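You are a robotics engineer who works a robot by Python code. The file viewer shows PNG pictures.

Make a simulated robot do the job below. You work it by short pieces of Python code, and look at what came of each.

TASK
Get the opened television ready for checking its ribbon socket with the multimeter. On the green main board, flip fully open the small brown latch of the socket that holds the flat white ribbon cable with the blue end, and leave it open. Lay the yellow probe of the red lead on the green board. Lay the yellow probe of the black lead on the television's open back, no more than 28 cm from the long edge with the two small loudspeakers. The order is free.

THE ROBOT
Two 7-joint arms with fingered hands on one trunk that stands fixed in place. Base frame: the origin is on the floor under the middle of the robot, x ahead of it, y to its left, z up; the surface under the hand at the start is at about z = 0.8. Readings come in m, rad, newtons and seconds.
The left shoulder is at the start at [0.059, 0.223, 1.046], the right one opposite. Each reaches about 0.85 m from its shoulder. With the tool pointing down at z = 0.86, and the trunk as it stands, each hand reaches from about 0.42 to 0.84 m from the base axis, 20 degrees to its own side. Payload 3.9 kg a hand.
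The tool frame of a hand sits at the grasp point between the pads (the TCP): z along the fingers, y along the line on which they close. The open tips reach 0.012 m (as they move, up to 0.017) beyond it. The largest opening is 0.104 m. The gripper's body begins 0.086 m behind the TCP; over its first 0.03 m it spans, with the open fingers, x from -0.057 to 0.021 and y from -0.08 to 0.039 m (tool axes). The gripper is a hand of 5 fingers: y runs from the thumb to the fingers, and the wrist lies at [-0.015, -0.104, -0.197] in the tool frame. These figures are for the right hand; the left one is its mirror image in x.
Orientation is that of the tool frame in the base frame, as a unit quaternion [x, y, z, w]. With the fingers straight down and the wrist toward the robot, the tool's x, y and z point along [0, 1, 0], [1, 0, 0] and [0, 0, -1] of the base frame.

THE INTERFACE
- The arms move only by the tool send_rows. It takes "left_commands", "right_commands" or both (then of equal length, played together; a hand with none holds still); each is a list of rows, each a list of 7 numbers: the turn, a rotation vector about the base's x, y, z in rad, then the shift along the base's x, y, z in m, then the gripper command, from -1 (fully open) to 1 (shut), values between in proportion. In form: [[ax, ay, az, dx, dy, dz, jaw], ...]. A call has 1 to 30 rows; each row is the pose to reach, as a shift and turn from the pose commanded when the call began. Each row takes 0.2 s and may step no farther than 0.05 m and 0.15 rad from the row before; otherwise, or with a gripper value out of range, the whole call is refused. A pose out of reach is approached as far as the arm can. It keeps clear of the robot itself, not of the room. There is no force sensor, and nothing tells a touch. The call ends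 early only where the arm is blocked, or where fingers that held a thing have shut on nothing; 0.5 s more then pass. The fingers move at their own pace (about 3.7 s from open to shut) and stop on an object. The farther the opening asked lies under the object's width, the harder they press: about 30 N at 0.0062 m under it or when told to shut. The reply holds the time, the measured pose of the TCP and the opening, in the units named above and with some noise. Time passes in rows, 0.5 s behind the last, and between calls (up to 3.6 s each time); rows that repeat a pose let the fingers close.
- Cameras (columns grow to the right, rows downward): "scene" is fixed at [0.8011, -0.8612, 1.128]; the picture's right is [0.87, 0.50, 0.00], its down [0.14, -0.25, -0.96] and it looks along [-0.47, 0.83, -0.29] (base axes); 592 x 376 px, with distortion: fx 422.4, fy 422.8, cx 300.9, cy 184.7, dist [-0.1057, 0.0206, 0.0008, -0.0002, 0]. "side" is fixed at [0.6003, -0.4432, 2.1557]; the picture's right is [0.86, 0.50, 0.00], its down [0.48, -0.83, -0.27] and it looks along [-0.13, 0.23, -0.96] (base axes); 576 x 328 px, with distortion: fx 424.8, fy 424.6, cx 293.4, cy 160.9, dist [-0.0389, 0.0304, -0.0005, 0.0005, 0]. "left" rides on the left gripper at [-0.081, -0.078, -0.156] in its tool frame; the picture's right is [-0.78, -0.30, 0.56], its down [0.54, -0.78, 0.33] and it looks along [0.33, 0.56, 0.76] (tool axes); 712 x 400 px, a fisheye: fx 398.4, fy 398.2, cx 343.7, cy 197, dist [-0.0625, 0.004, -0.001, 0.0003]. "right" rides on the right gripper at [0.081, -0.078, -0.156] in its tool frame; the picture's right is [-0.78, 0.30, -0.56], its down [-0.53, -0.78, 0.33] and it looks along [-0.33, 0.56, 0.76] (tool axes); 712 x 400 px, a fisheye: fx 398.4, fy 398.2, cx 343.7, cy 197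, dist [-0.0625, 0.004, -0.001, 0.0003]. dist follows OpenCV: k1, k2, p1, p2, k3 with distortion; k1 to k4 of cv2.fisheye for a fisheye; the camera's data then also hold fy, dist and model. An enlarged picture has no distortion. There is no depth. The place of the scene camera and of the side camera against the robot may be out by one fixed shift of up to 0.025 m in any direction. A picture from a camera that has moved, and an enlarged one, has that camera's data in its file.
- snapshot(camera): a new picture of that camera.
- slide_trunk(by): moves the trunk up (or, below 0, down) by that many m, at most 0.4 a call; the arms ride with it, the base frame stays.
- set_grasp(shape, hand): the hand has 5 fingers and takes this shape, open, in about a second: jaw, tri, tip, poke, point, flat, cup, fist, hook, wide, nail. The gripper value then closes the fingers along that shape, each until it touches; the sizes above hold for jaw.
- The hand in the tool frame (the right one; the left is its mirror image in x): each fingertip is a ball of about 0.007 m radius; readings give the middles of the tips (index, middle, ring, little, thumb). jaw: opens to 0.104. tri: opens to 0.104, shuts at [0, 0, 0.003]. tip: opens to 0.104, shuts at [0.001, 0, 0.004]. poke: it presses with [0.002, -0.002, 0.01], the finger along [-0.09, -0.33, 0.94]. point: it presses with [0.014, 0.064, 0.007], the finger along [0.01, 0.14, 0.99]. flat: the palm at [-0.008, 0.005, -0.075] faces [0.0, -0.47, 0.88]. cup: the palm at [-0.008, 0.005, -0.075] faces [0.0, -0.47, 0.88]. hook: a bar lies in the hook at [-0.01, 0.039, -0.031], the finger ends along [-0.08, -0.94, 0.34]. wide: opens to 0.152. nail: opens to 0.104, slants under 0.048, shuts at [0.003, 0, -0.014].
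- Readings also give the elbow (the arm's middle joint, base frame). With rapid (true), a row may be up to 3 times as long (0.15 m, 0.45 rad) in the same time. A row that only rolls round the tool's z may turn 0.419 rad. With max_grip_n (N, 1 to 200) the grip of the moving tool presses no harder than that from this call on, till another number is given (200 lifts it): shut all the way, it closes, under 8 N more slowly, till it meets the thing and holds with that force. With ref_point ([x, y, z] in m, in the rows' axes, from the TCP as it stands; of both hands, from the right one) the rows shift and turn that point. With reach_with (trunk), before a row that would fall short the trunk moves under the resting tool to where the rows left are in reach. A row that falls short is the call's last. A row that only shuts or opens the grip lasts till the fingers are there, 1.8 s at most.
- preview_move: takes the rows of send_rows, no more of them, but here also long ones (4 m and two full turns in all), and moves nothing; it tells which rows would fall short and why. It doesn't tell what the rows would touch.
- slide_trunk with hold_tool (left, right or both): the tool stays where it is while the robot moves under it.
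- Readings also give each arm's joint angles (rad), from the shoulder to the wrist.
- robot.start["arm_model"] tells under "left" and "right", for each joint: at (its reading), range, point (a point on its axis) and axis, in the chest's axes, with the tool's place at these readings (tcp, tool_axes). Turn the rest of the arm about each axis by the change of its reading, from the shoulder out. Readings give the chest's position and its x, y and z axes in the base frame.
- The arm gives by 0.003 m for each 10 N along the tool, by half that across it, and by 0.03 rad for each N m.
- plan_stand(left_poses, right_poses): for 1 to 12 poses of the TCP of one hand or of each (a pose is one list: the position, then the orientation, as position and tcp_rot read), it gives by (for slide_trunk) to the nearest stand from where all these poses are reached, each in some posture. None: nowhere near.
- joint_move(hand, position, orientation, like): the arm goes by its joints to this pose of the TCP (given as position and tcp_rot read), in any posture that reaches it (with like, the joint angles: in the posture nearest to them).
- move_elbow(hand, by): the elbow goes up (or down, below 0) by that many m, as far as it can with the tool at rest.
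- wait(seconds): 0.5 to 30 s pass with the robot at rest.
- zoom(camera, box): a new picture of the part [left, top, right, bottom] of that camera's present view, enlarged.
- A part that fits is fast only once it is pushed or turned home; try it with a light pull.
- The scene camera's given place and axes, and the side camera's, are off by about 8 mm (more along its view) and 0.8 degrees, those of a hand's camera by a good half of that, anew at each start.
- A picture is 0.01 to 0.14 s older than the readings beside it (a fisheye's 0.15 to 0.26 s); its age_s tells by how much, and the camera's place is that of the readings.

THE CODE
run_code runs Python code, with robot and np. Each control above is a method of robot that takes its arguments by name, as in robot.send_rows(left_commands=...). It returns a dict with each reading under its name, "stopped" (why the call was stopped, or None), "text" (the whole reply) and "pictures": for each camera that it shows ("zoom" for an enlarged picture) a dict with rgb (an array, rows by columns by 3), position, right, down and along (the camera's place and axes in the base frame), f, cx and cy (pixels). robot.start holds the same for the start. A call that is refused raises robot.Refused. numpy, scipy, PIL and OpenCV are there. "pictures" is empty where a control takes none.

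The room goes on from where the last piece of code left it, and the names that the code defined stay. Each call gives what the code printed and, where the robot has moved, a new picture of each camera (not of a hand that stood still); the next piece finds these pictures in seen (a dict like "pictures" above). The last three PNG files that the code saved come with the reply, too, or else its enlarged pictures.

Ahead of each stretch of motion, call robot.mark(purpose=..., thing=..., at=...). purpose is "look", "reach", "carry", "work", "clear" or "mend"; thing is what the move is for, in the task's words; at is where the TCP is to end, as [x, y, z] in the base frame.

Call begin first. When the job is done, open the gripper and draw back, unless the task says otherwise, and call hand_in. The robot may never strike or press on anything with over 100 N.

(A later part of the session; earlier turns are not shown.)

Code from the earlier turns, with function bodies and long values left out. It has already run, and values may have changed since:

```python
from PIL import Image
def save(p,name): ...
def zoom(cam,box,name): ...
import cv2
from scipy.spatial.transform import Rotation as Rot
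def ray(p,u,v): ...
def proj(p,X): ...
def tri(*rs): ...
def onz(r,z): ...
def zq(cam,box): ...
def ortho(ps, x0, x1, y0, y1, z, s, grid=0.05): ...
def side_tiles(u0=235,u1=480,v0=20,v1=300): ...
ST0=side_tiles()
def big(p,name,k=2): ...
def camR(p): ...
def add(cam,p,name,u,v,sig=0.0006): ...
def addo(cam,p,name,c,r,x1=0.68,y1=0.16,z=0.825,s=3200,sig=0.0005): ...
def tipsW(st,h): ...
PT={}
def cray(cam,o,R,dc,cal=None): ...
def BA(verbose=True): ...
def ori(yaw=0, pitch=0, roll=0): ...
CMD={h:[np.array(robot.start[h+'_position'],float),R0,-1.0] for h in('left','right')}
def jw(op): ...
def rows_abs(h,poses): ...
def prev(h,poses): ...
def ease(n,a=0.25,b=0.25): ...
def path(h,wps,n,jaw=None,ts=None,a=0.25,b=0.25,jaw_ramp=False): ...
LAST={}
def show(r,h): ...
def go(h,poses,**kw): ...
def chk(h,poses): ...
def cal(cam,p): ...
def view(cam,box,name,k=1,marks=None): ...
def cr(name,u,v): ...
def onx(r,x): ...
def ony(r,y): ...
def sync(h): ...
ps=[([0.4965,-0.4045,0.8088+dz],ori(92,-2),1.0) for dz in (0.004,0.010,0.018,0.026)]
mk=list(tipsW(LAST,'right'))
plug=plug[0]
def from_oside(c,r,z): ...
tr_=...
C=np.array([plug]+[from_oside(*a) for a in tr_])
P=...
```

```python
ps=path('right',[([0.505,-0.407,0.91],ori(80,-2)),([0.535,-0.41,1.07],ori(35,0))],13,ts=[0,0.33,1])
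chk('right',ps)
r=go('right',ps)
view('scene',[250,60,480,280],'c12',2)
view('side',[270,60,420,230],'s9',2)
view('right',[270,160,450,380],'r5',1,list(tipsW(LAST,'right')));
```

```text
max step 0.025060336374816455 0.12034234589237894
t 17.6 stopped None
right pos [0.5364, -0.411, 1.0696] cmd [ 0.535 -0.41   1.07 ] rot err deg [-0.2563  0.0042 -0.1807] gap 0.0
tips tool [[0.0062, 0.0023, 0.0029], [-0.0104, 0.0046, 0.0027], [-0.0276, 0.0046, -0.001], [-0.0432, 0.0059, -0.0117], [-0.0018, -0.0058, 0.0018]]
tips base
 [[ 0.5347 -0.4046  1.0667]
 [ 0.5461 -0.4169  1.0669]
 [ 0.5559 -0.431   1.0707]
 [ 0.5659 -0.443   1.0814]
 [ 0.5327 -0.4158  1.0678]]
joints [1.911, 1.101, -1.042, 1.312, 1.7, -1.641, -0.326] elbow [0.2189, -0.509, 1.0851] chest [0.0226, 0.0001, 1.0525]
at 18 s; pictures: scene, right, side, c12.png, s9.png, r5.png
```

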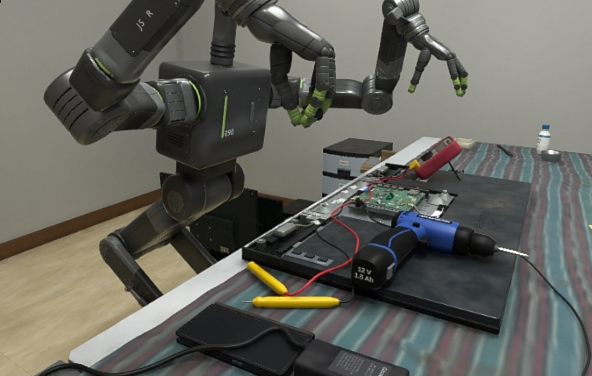

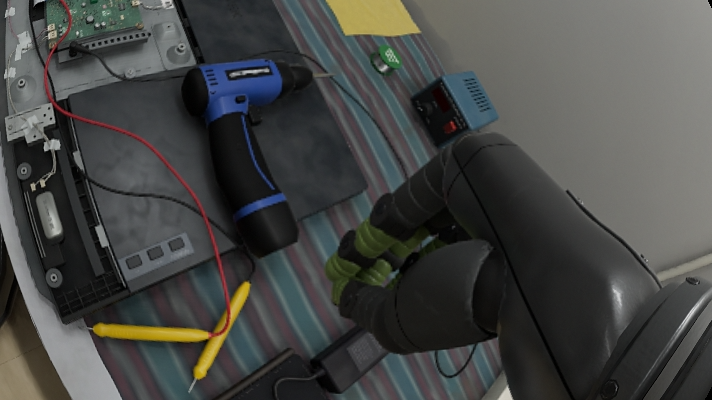

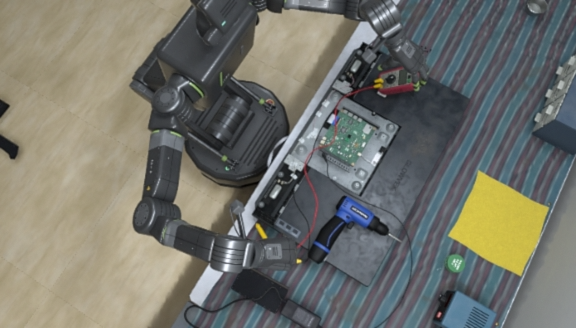

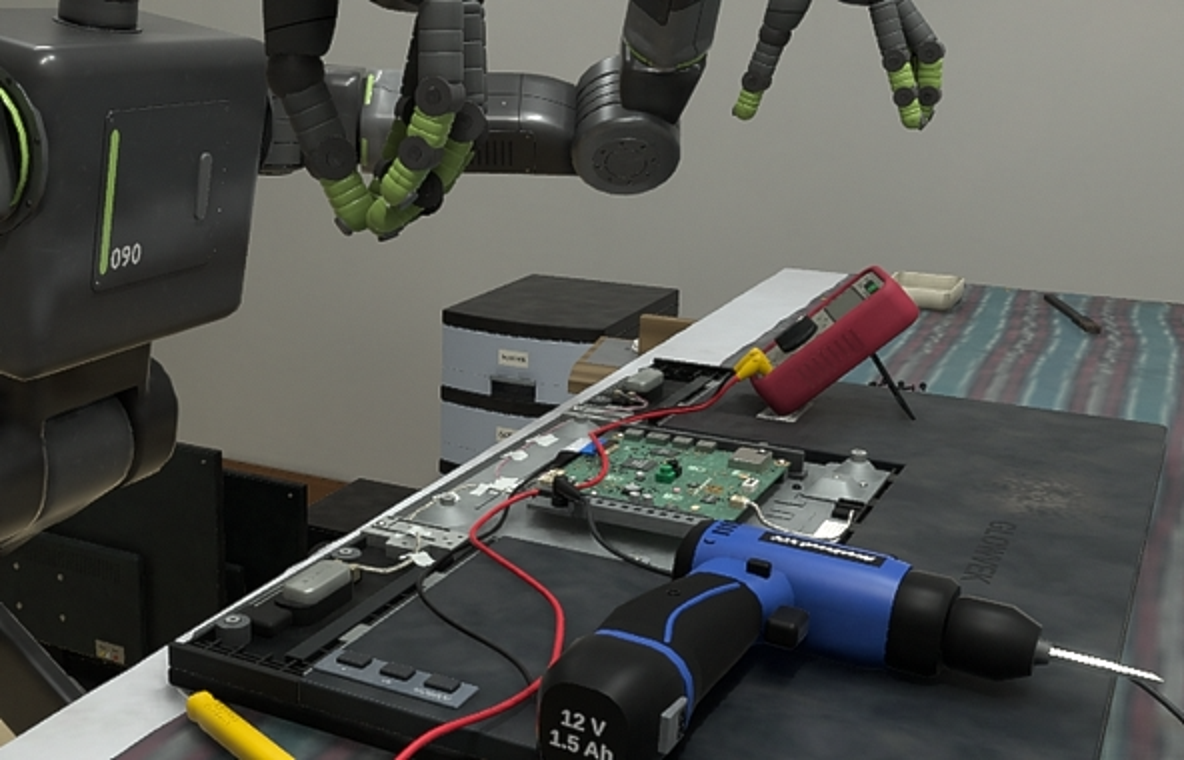

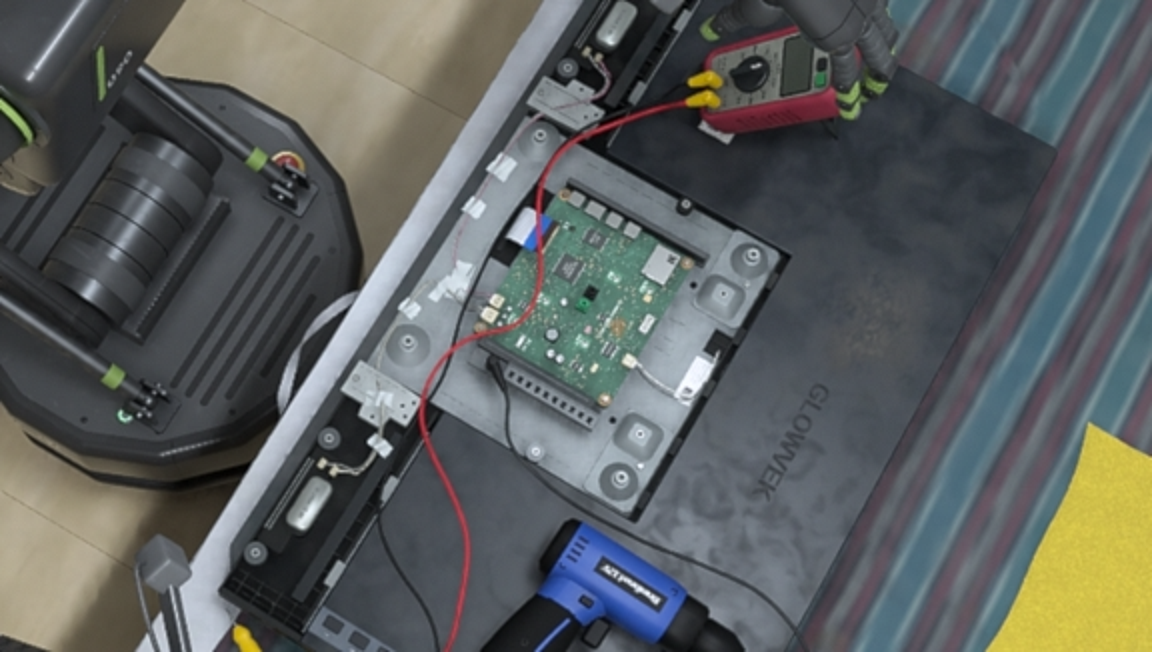

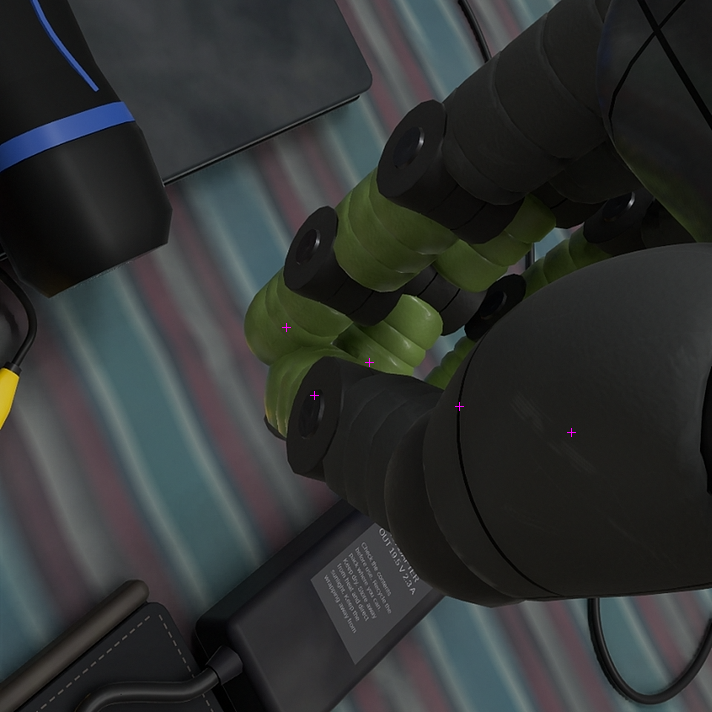

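```python
view('scene',[228,245,368,325],'c13',2)
view('side',[240,205,330,285],'s10',2)
view('right',[70,240,270,400],'r7',1);
```

```text
at 18 s; pictures: c13.png, s10.png, r7.png
```

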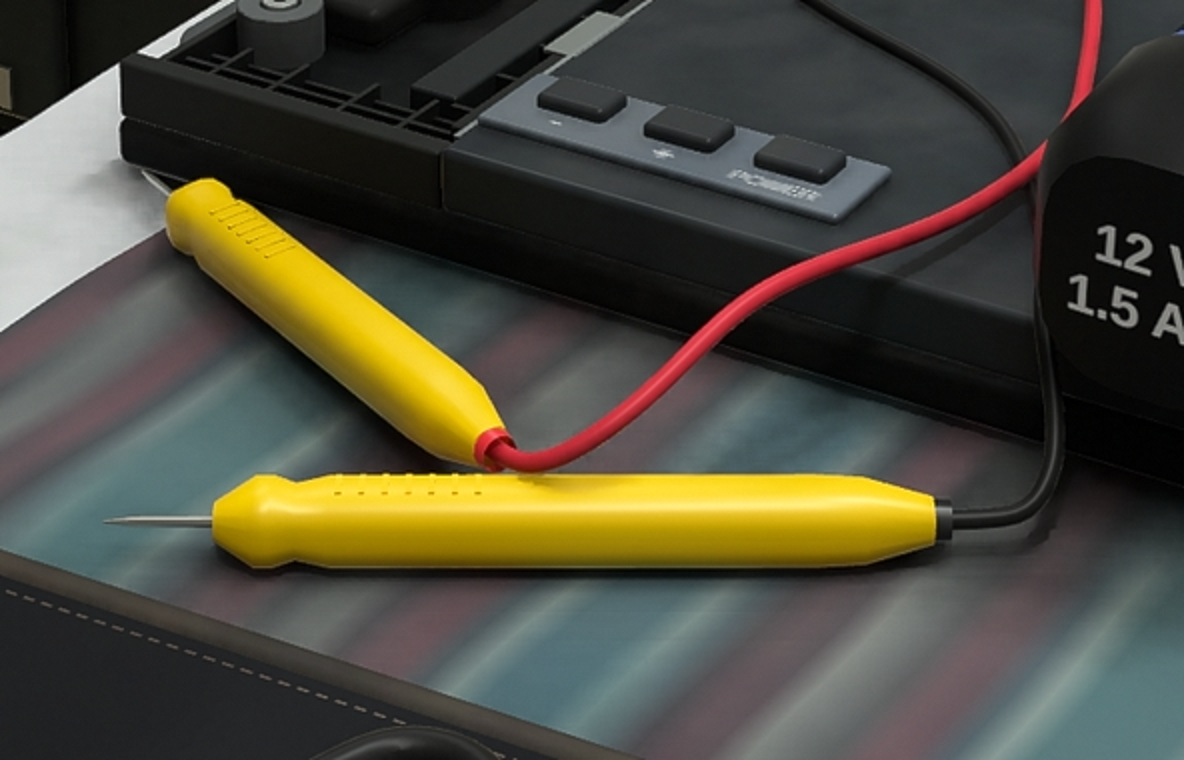

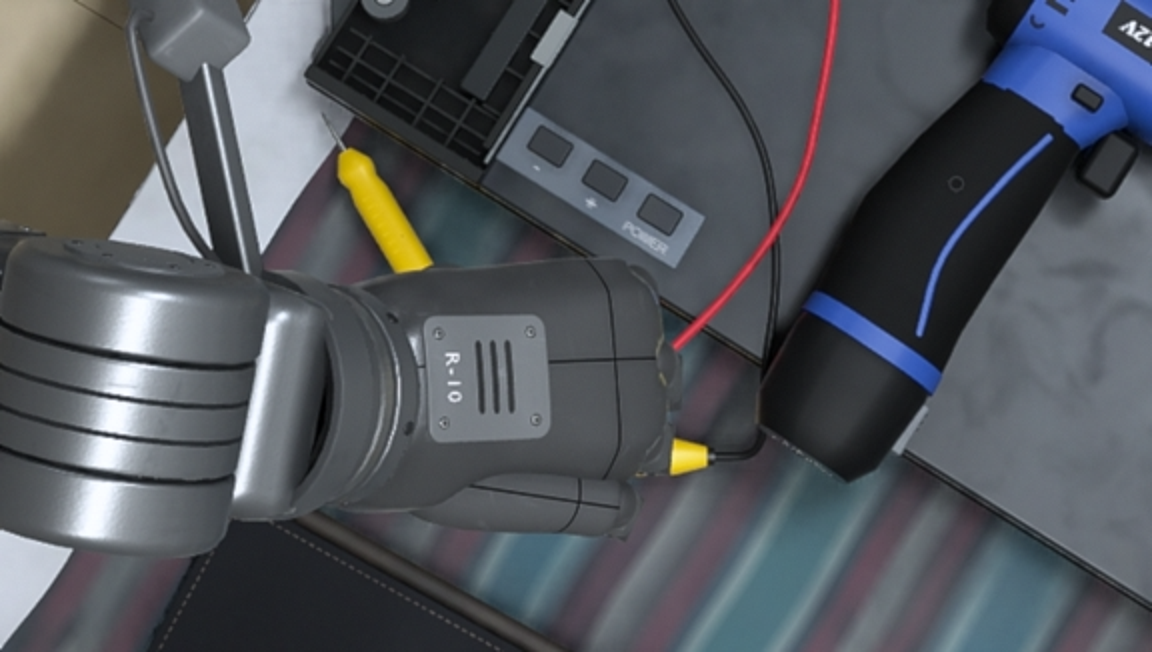

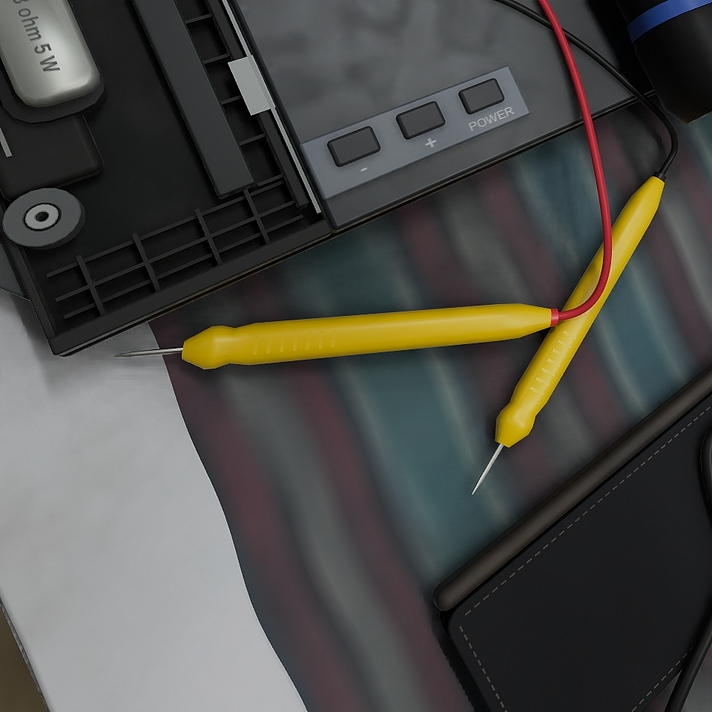

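```python
rb=tri(cr('c13',494,449),cr('r7',555,318));rt=tri(cr('c13',141,170),cr('r7',116,357),cr('s10',322,114));rn=tri(cr('r7',183,350),cr('s10',345,152),cr('c13',176,200))
print(rb,rt,rn);rb,rt,rn=rb[0],rt[0],rn[0]
print('check',tri(cr('c13',104,521),cr('r7',473,494)),PT['blk_tip'],tri(cr('c13',663,153),cr('r7',431,143)),PT['plus'])
d=rt-rb;print(np.linalg.norm(d),np.degrees(np.arctan2(d[1],d[0])),np.degrees(np.arcsin(d[2]/np.linalg.norm(d))),(rb+rn)/2)
robot.mark(purpose='mend',thing='yellow probe of the red lead',at=[0.48,-0.41,0.80])
r=robot.set_grasp(shape='nail',hand='right');LAST.update(r);CMD['right'][2]=-1.0;show(r,'right')
view('scene',[255,20,365,140],'c14',2,list(tipsW(LAST,'right')));
```

```text
(array([ 0.5231, -0.4309,  0.8149]), [0.0009312679909857705, 0.0009312679909856276]) (array([ 0.3951, -0.3638,  0.8065]), [0.0008698191888997074, 0.0014371453689392792, 0.0005910285606226986]) (array([ 0.411 , -0.3722,  0.8075]), [0.001823676866215717, 0.0004708804403297906, 0.0013600442542577422])
check (array([ 0.4701, -0.4734,  0.8071]), [0.0007953114991968236, 0.0007953114991968565]) [ 0.4681 -0.4716  0.8067] (array([ 0.5073, -0.342 ,  0.8293]), [0.0009489410997208101, 0.0009489410997208538]) [ 0.5062 -0.3422  0.8286]
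0.14474357316165706 152.31487608832018 -3.3252302601642993 [ 0.467  -0.4016  0.8112]
t 18.5 stopped None
right pos [0.5365, -0.4108, 1.0693] cmd [ 0.535 -0.41   1.07 ] rot err deg [-0.1016  0.0529 -0.0261] gap 0.0992
tips tool [[0.0005, 0.0567, 0.0026], [-0.0082, -0.005, -0.0444], [-0.0244, -0.0078, -0.0504], [-0.0367, -0.0091, -0.0594], [-0.0004, -0.058, 0.0021]]
tips base
 [[ 0.5827 -0.3779  1.0666]
 [ 0.5371 -0.4203  1.1137]
 [ 0.5441 -0.4352  1.1197]
 [ 0.5501 -0.446   1.1287]
 [ 0.4892 -0.4444  1.0673]]
joints [1.911, 1.101, -1.042, 1.314, 1.702, -1.639, -0.328] elbow [0.2189, -0.509, 1.0851] chest [0.0226, 0.0001, 1.0525]
at 19 s; pictures: scene, right, side, c14.png
```

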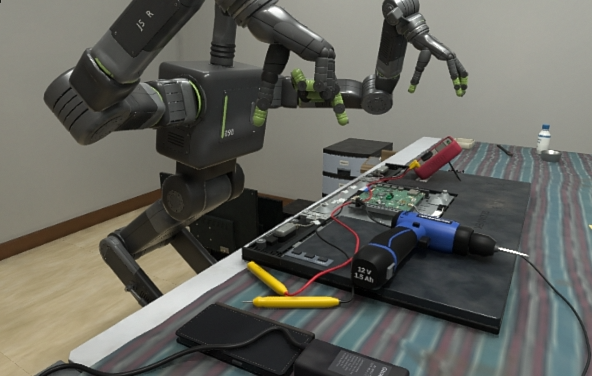

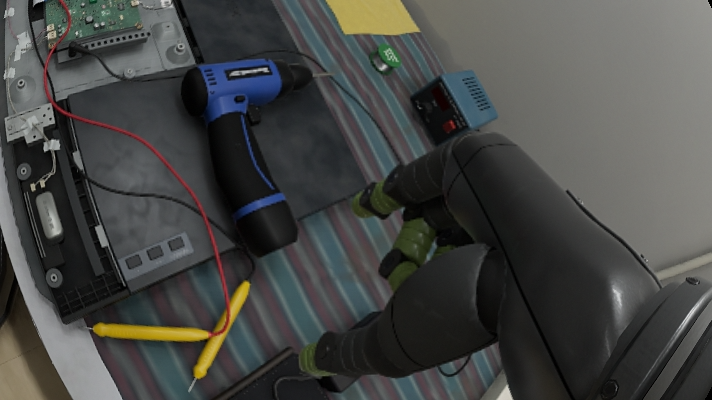

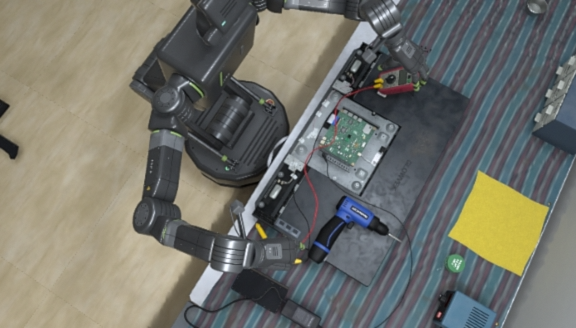

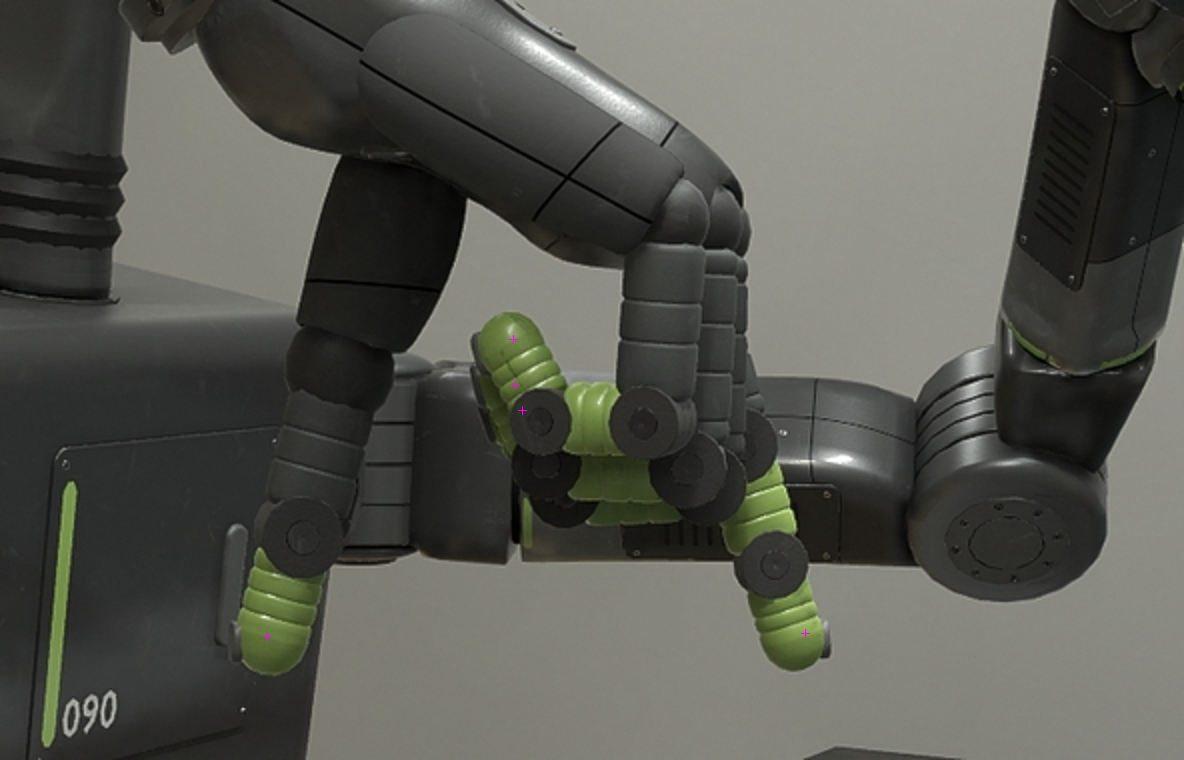

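```python
ps=path('right',[([0.479,-0.4078,0.85],ori(62.3,0))],14,jaw=jw(0.028))
chk('right',ps)
r=go('right',ps)
mk=list(tipsW(LAST,'right'))
view('scene',[235,215,345,305],'c10',2,mk)
view('right',[270,160,450,380],'r5',1,mk);
```

```text
max step 0.021621531218785177 0.04537856055185269
t 21.7 stopped None
right pos [0.4802, -0.4083, 0.8491] cmd [ 0.479  -0.4078  0.85  ] rot err deg [-0.1113  0.0274  0.0444] gap 0.0277
tips tool [[0.0014, 0.0215, -0.0119], [-0.0091, -0.0029, -0.0471], [-0.0249, -0.0071, -0.0552], [-0.0369, -0.0078, -0.0612], [0.0015, -0.0219, -0.0146]]
tips base
 [[ 0.4889 -0.3886  0.861 ]
 [ 0.4869 -0.415   0.8962]
 [ 0.499  -0.426   0.9043]
 [ 0.5093 -0.4322  0.9103]
 [ 0.4687 -0.427   0.8637]]
joints [1.375, 1.36, -1.121, 1.559, 2.012, -1.267, -0.967] elbow [0.1394, -0.5403, 1.0231] chest [0.0222, 0.0, 1.0528]
at 22 s; pictures: scene, right, side, c10.png, r5.png
```

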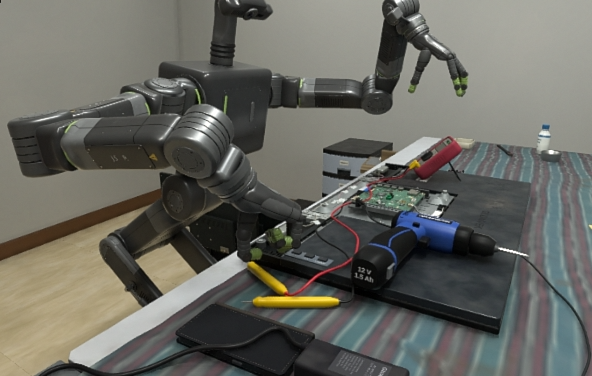

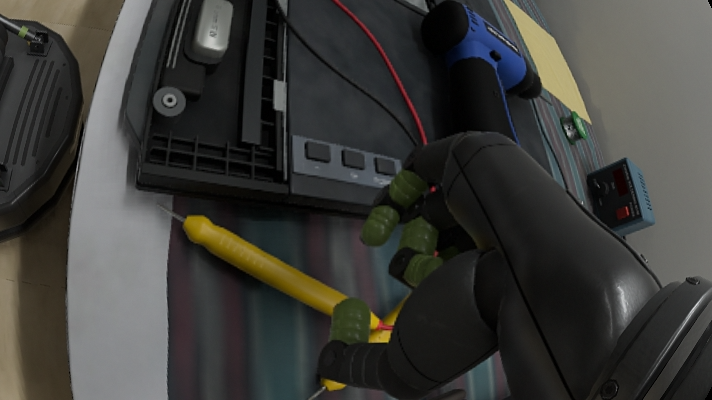

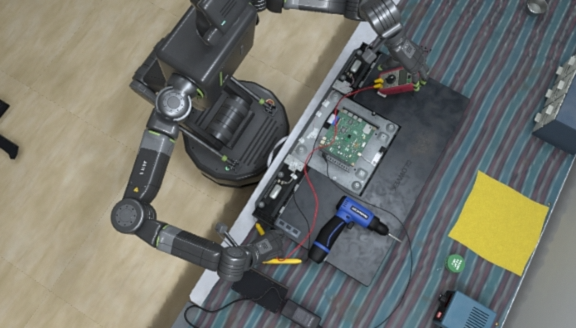

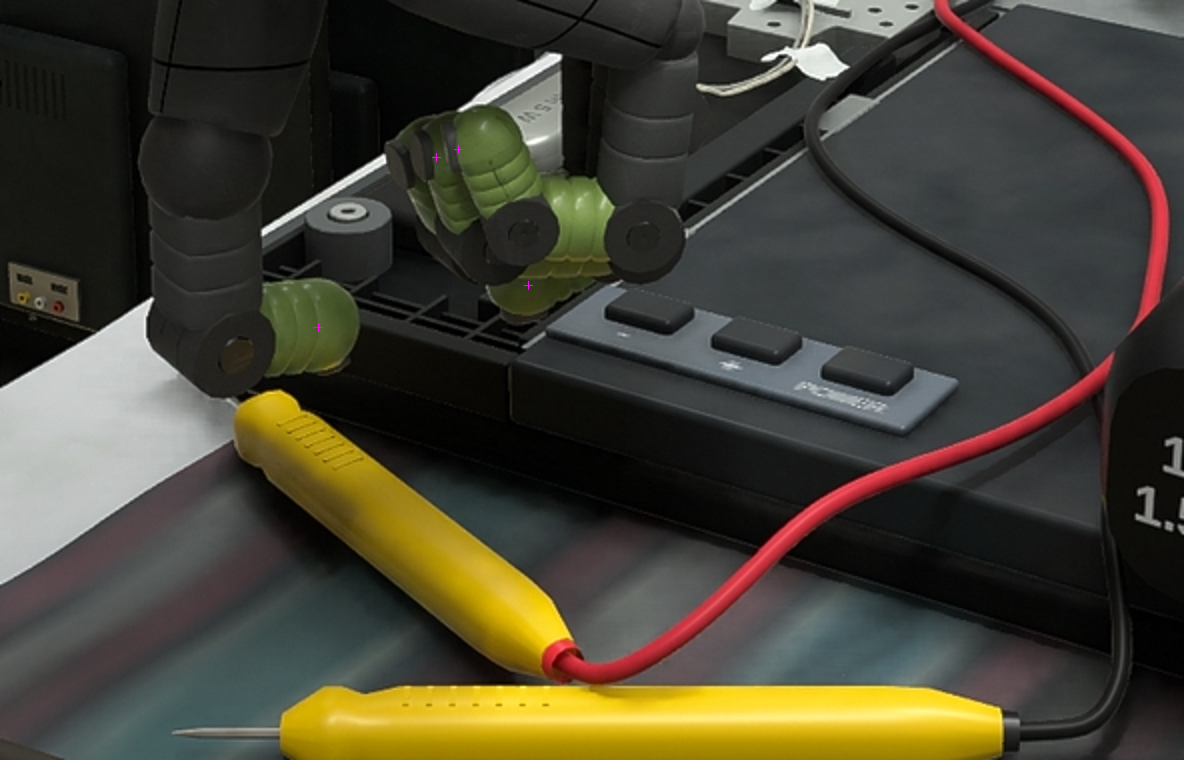

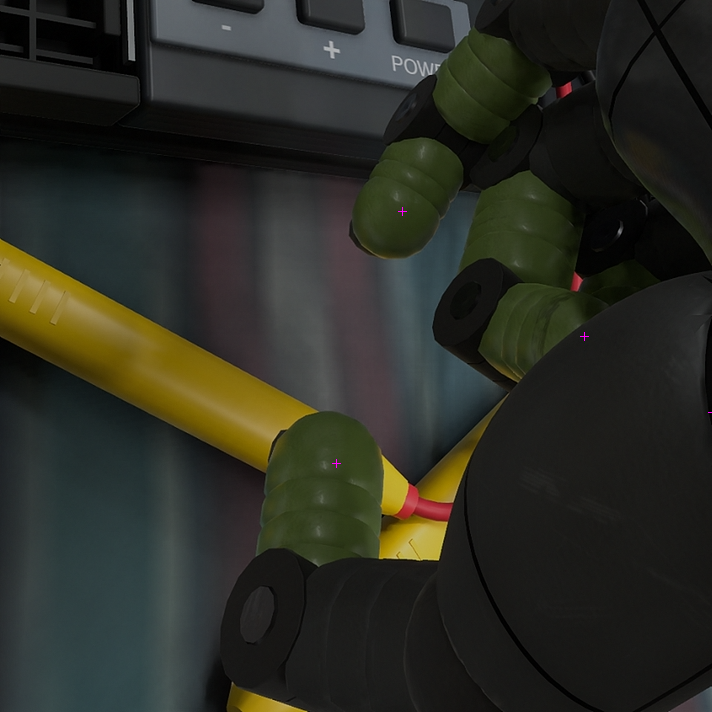

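```python
def totool(h,X): return Rot.from_quat(LAST[h+'_tcp_rot']).inv().apply(np.array(X)-np.array(LAST[h+'_position']))
def tray(h,r):
    return totool(h,r[0]),Rot.from_quat(LAST[h+'_tcp_rot']).inv().apply(r[1])
view('right',[350,130,470,250],'r8',1)
view('right',[150,170,420,400],'r9',1,[rb,rt,rn])
view('side',[245,215,315,275],'s8',2);
print('index DIP',onx(tray('right',cr('r5',405,112)),0.011),'tip',onx(tray('right',cr('r5',395,216)),0.002),'thumb IP',onx(tray('right',cr('r5',257,614)),0.016),'thumb tip',onx(tray('right',cr('r5',330,462)),0.002),'mid DIP',onx(tray('right',cr('r5',464,299)),-0.002))
```

```text
index DIP [ 0.011   0.0321 -0.0199] tip [ 0.002   0.0204 -0.0111] thumb IP [ 0.016  -0.048  -0.0316] thumb tip [ 0.002  -0.0219 -0.0139] mid DIP [-0.002   0.0028 -0.0295]
at 22 s; pictures: r8.png, r9.png, s8.png
```

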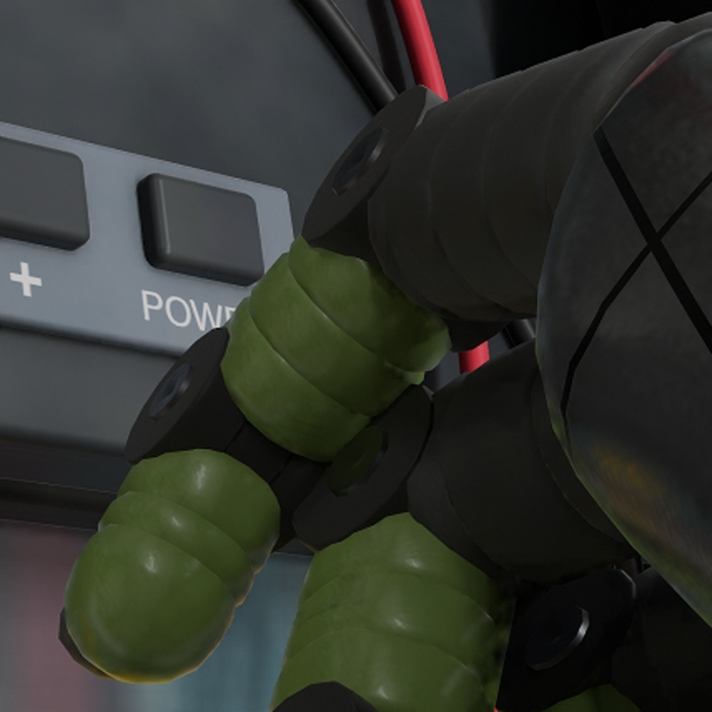

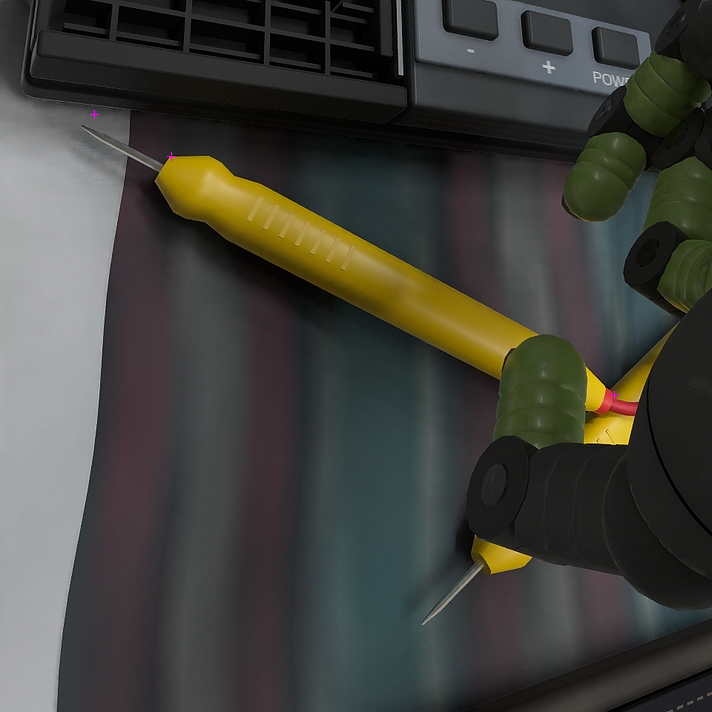

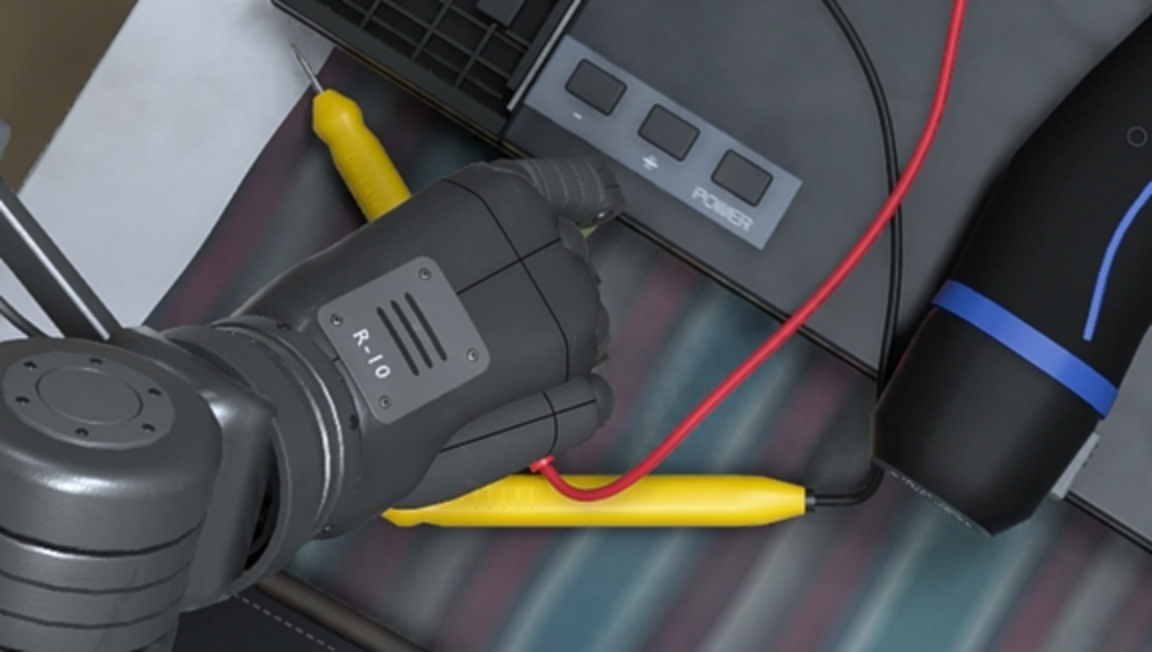

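```python
rb2=tri(cr('c10',561,661),cr('s8',541,463));rt2=tri(cr('c13',141,170),cr('s8',292,44));print(rb2,rt2)
a=onz(cr('r9',81,125),rt2[0][2]);b=onz(cr('r9',606,402),rb2[0][2]);print(a,b)
print('tool: fixed cams',totool('right',rb2[0]),totool('right',rt2[0]),'hand cam',totool('right',b),totool('right',a))
print('blk tip',onz(cr('r9',422,626),PT['blk_tip'][2]),PT['blk_tip'],'plus',onz(cr('r9',549,67),PT['plus'][2]),PT['plus'])
print('thumb tip',tri(cr('c10',312,326),cr('r5',330,462)),tipsW(LAST,'right')[4])
print('PIP',onx(tray('right',cr('r8',358,165)),0.012),'outer',onz(cr('s8',603,156),0.885),onz(cr('s8',627,203),0.885))
print('thumb IP',onx(tray('right',cr('c10',237,353)),-0.004))
```

```text
(array([ 0.5219, -0.4311,  0.8144]), [9.292569039814474e-05, 9.292569039830257e-05]) (array([ 0.3948, -0.3644,  0.8066]), [0.00023240691449026164, 0.00023240691449040408])
[ 0.3927 -0.3666  0.8066] [ 0.5206 -0.4326  0.8144]
tool: fixed cams [-0.0475 -0.0008  0.0348] [ 0.096  -0.0007  0.0424] hand cam [-0.047  -0.0027  0.0348] [ 0.0969 -0.0035  0.0424]
blk tip [ 0.4677 -0.4752  0.8067] [ 0.4681 -0.4716  0.8067] plus [ 0.5034 -0.3449  0.8286] [ 0.5062 -0.3422  0.8286]
thumb tip (array([ 0.4676, -0.4269,  0.8638]), [0.0001639032412857387, 0.00016390324128563713]) [ 0.4687 -0.427   0.8637]
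PIP [ 0.012   0.047  -0.0394] outer [ 0.498  -0.3525  0.885 ] [ 0.5103 -0.3602  0.885 ]
thumb IP [-0.004  -0.0403 -0.0167]
at 22 s; pictures: none, as the robot has not moved
```

```python
P=np.array([0.479,-0.4078,0.7972])+ori(62.3).apply([0,-0.0015,0])
ps=path('right',[(P,ori(62.3,-2))],6,b=0.5)
r=go('right',ps)
mk=list(tipsW(LAST,'right'))
view('scene',[235,245,325,315],'c10',2,mk)
view('right',[270,160,450,380],'r5',1,mk);
```

```text
t 23.2 stopped None
right pos [0.4781, -0.4087, 0.7958] cmd [ 0.4783 -0.4091  0.7972] rot err deg [-0.1283 -0.0661  0.0423] gap 0.0277
tips tool [[0.0014, 0.0215, -0.0119], [-0.0091, -0.0029, -0.0471], [-0.0249, -0.0071, -0.0552], [-0.0369, -0.0078, -0.0612], [0.0015, -0.0219, -0.0146]]
tips base
 [[ 0.4866 -0.3894  0.8084]
 [ 0.484  -0.4168  0.8428]
 [ 0.4959 -0.4281  0.8508]
 [ 0.5061 -0.4345  0.8568]
 [ 0.4664 -0.4278  0.8097]]
joints [1.246, 1.37, -1.145, 1.546, 2.063, -1.126, -1.086] elbow [0.1381, -0.5416, 1.0147] chest [0.0223, -0.0017, 1.0535]
at 23 s; pictures: scene, right, side, c10.png, r5.png
```

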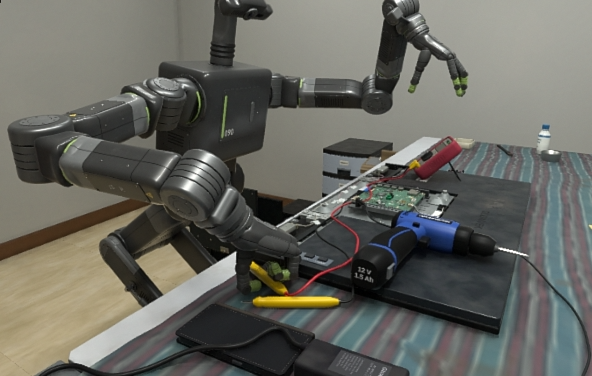

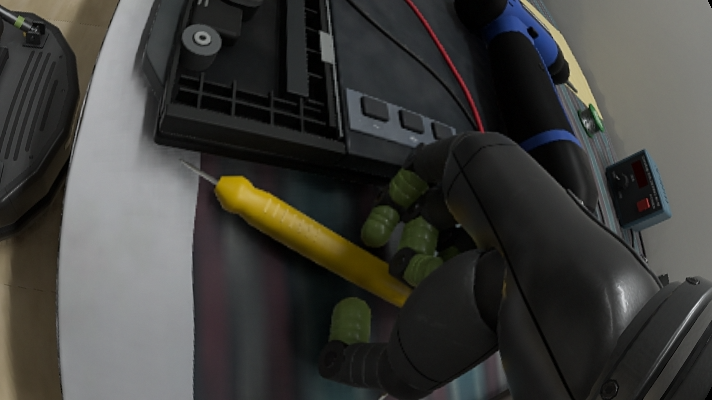

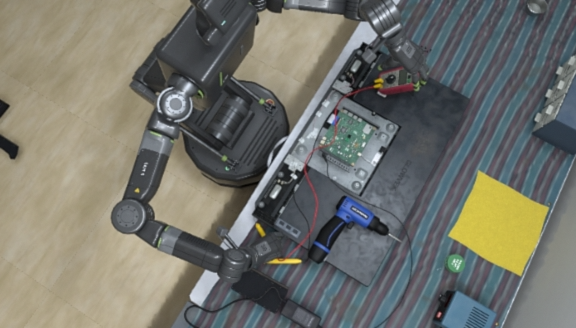

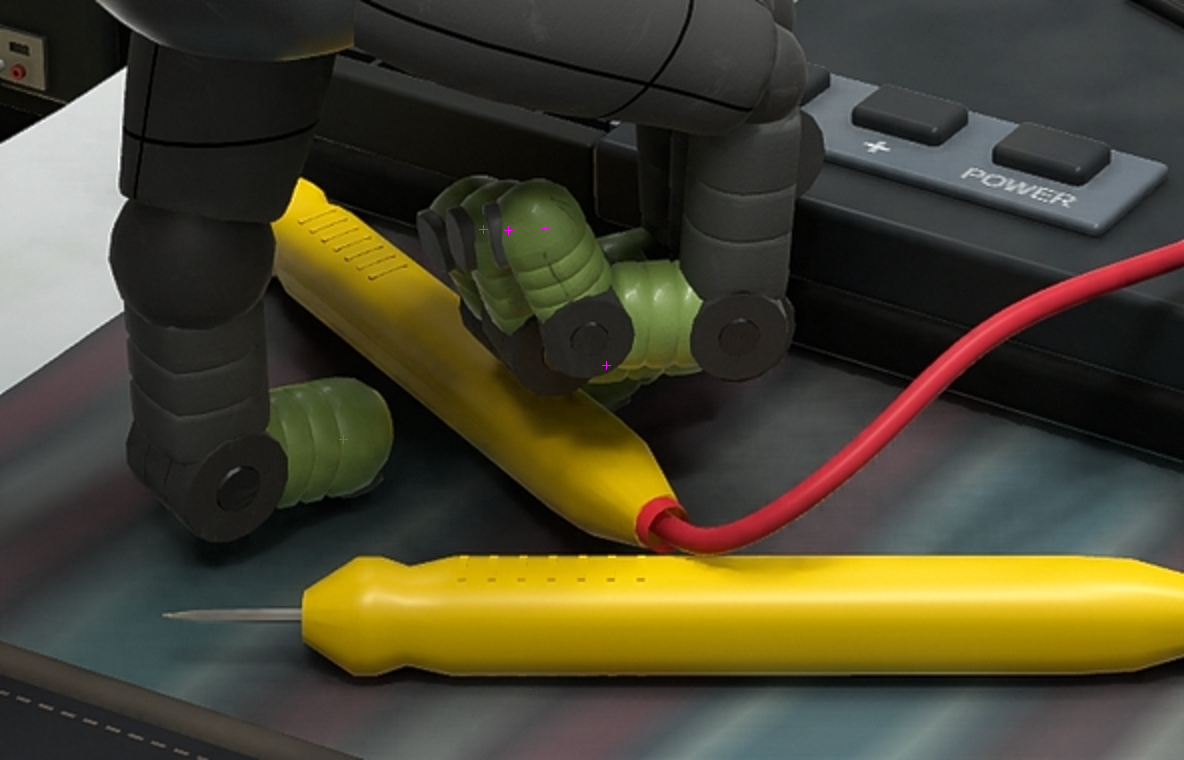

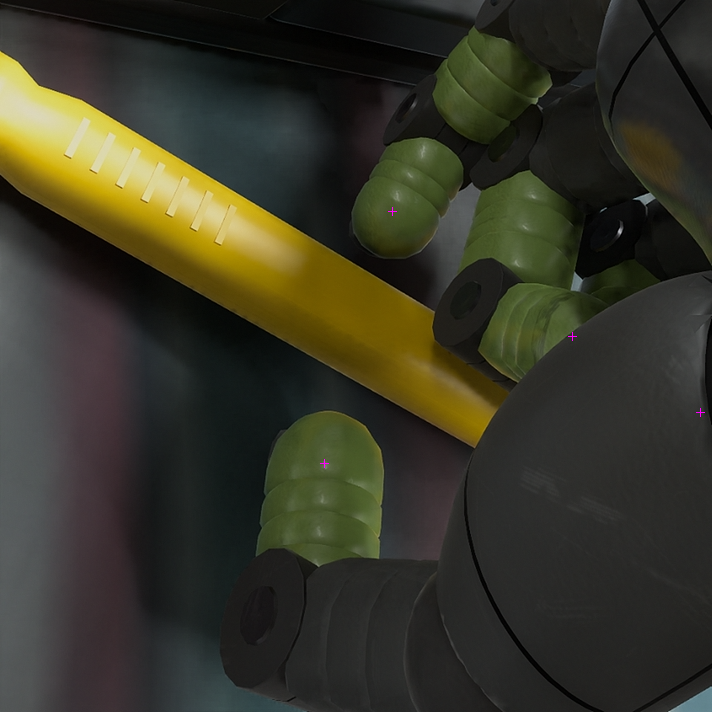

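```python
P=CMD['right'][0].copy();Rr=CMD['right'][1]
ps=[(P,Rr,1.0)]+[(P+[0,0,dz],Rr,1.0) for dz in (0.004,0.012,0.020,0.028)]
r=go('right',ps,max_grip_n=5)
mk=list(tipsW(LAST,'right'))
view('scene',[235,232,325,302],'c10',2,mk)
view('right',[270,160,450,380],'r5',1,mk);
```

```text
t 25.7 stopped None
right pos [0.4789, -0.4092, 0.8244] cmd [ 0.4783 -0.4091  0.8252] rot err deg [-0.2669 -0.1499  0.0399] gap 0.008
tips tool [[0.0042, 0.0097, -0.0128], [-0.0088, -0.0029, -0.0572], [-0.0256, -0.0059, -0.0635], [-0.0369, -0.0055, -0.0691], [0.0024, -0.0135, -0.0149]]
tips base
 [[ 0.4794 -0.399   0.8375]
 [ 0.4843 -0.4174  0.8815]
 [ 0.4976 -0.428   0.8878]
 [ 0.5077 -0.433   0.8935]
 [ 0.4702 -0.4204  0.8388]]
joints [1.29, 1.375, -1.112, 1.555, 2.053, -1.189, -1.04] elbow [0.1365, -0.5413, 1.019] chest [0.0223, -0.0016, 1.0535]
at 26 s; pictures: scene, right, side, c10.png, r5.png
```

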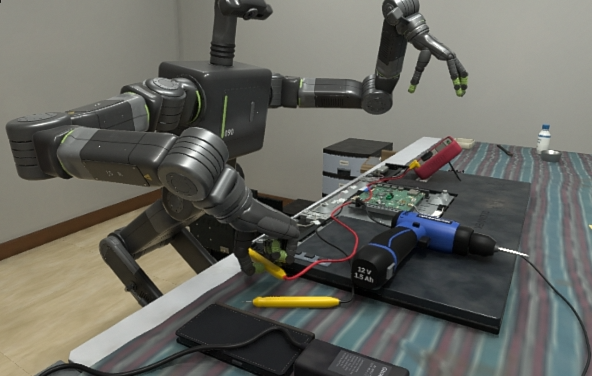

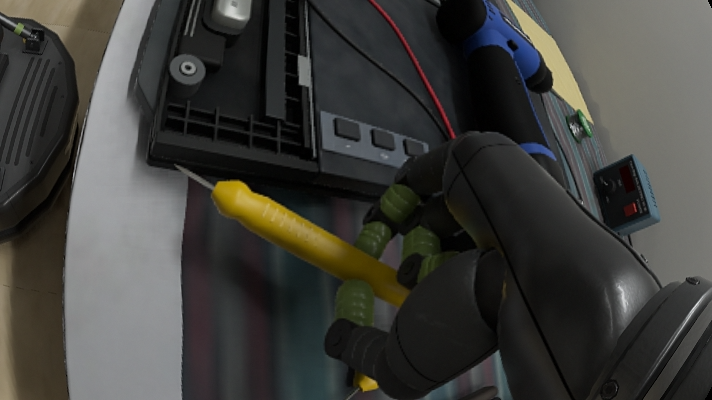

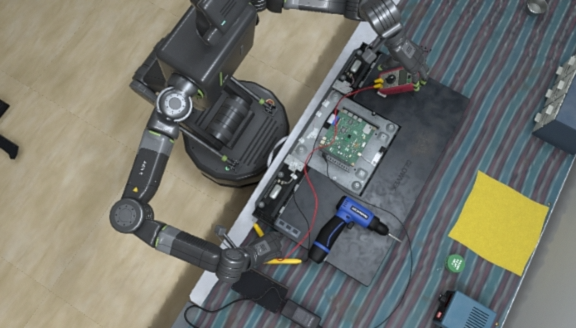

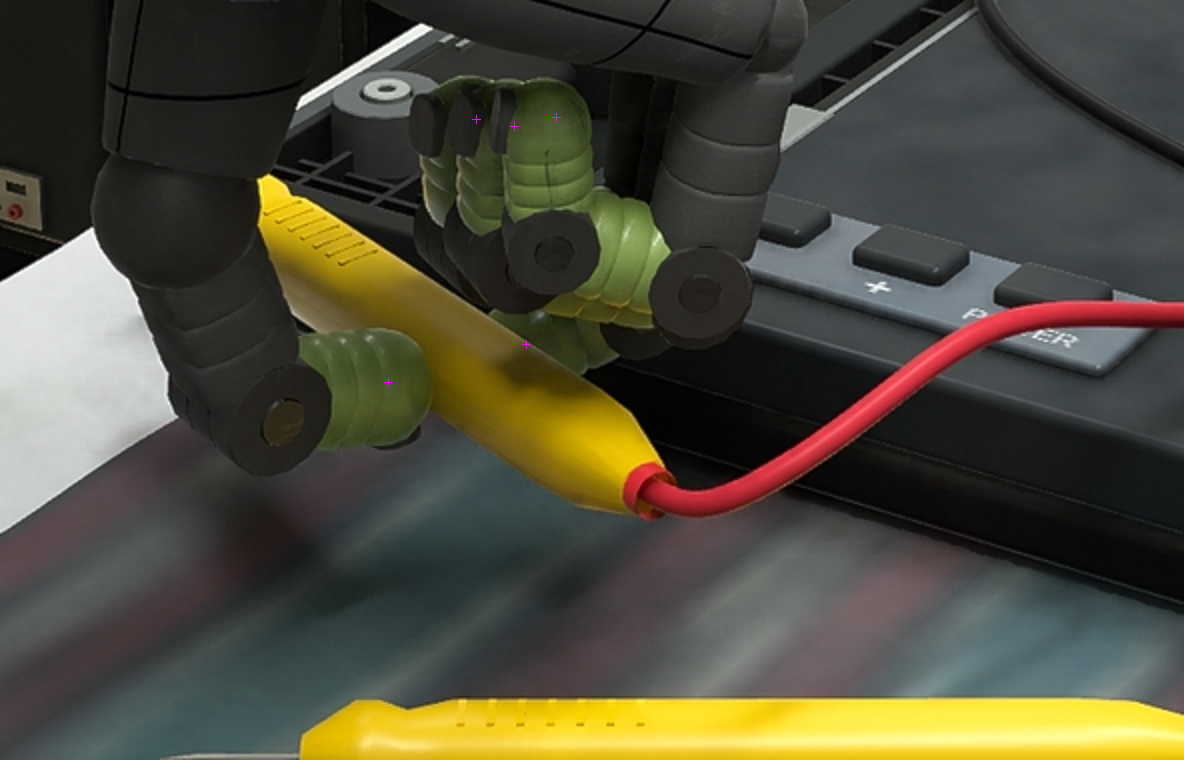

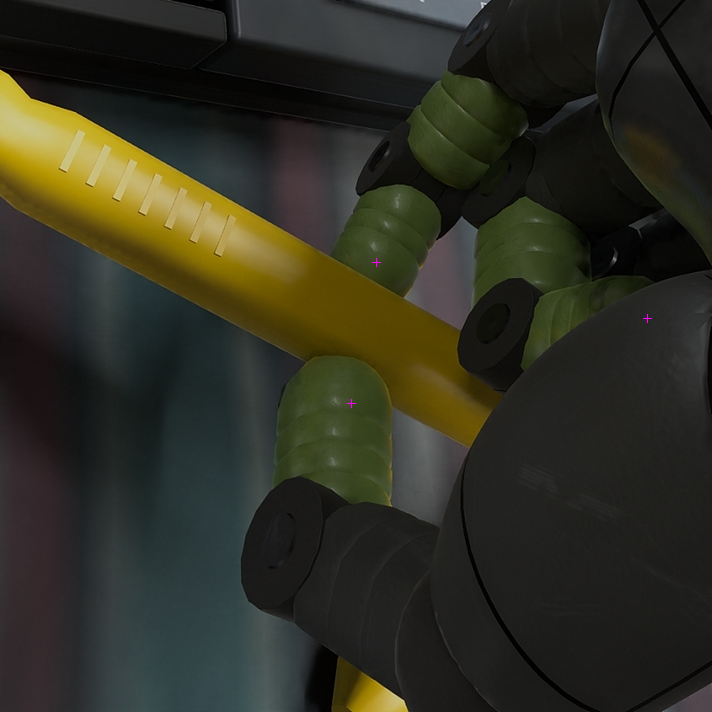

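```python
def yellow(im):
    h=cv2.cvtColor(np.asarray(im,np.uint8),cv2.COLOR_RGB2HSV);return (h[...,0]>17)&(h[...,0]<30)&(h[...,1]>170)&(h[...,2]>60)
g0=view('right',[160,140,440,380],'g0',1)
def cmpgrip(g0,name='g1'):
    g=view('right',[160,140,440,380],name,1);im=g['rgb'].copy()
    cs,_=cv2.findContours(yellow(g0['rgb']).astype(np.uint8),cv2.RETR_EXTERNAL,cv2.CHAIN_APPROX_NONE)
    cv2.drawContours(im,[max(cs,key=len)],-1,(0,255,255),1);Image.fromarray(im).save(name+'.png');return g
robot.mark(purpose='carry',thing='yellow probe of the red lead',at=[0.556,-0.003,0.828])
ps=path('right',[([0.49,-0.409,0.90],ori(52,-1))],6,a=0.35,b=0.35)
r=go('right',ps)
view('scene',[225,170,375,310],'c10',2)
g1=cmpgrip(g0)
```

```text
t 27.4 stopped None
right pos [0.4923, -0.4087, 0.898] cmd [ 0.49  -0.409  0.9  ] rot err deg [-0.0325 -0.0076 -0.0664] gap 0.008
tips tool [[0.0042, 0.0097, -0.0128], [-0.0088, -0.0029, -0.0572], [-0.0256, -0.0059, -0.0635], [-0.0369, -0.0055, -0.0691], [0.0024, -0.0135, -0.0149]]
tips base
 [[ 0.4948 -0.3986  0.911 ]
 [ 0.4968 -0.4172  0.9551]
 [ 0.5081 -0.43    0.9614]
 [ 0.5172 -0.4367  0.967 ]
 [ 0.4819 -0.418   0.9127]]
joints [1.468, 1.37, -1.086, 1.588, 1.946, -1.278, -0.724] elbow [0.142, -0.5398, 1.0305] chest [0.0222, -0.0017, 1.0539]
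at 27 s; pictures: scene, right, side, g0.png, c10.png, g1.png
```

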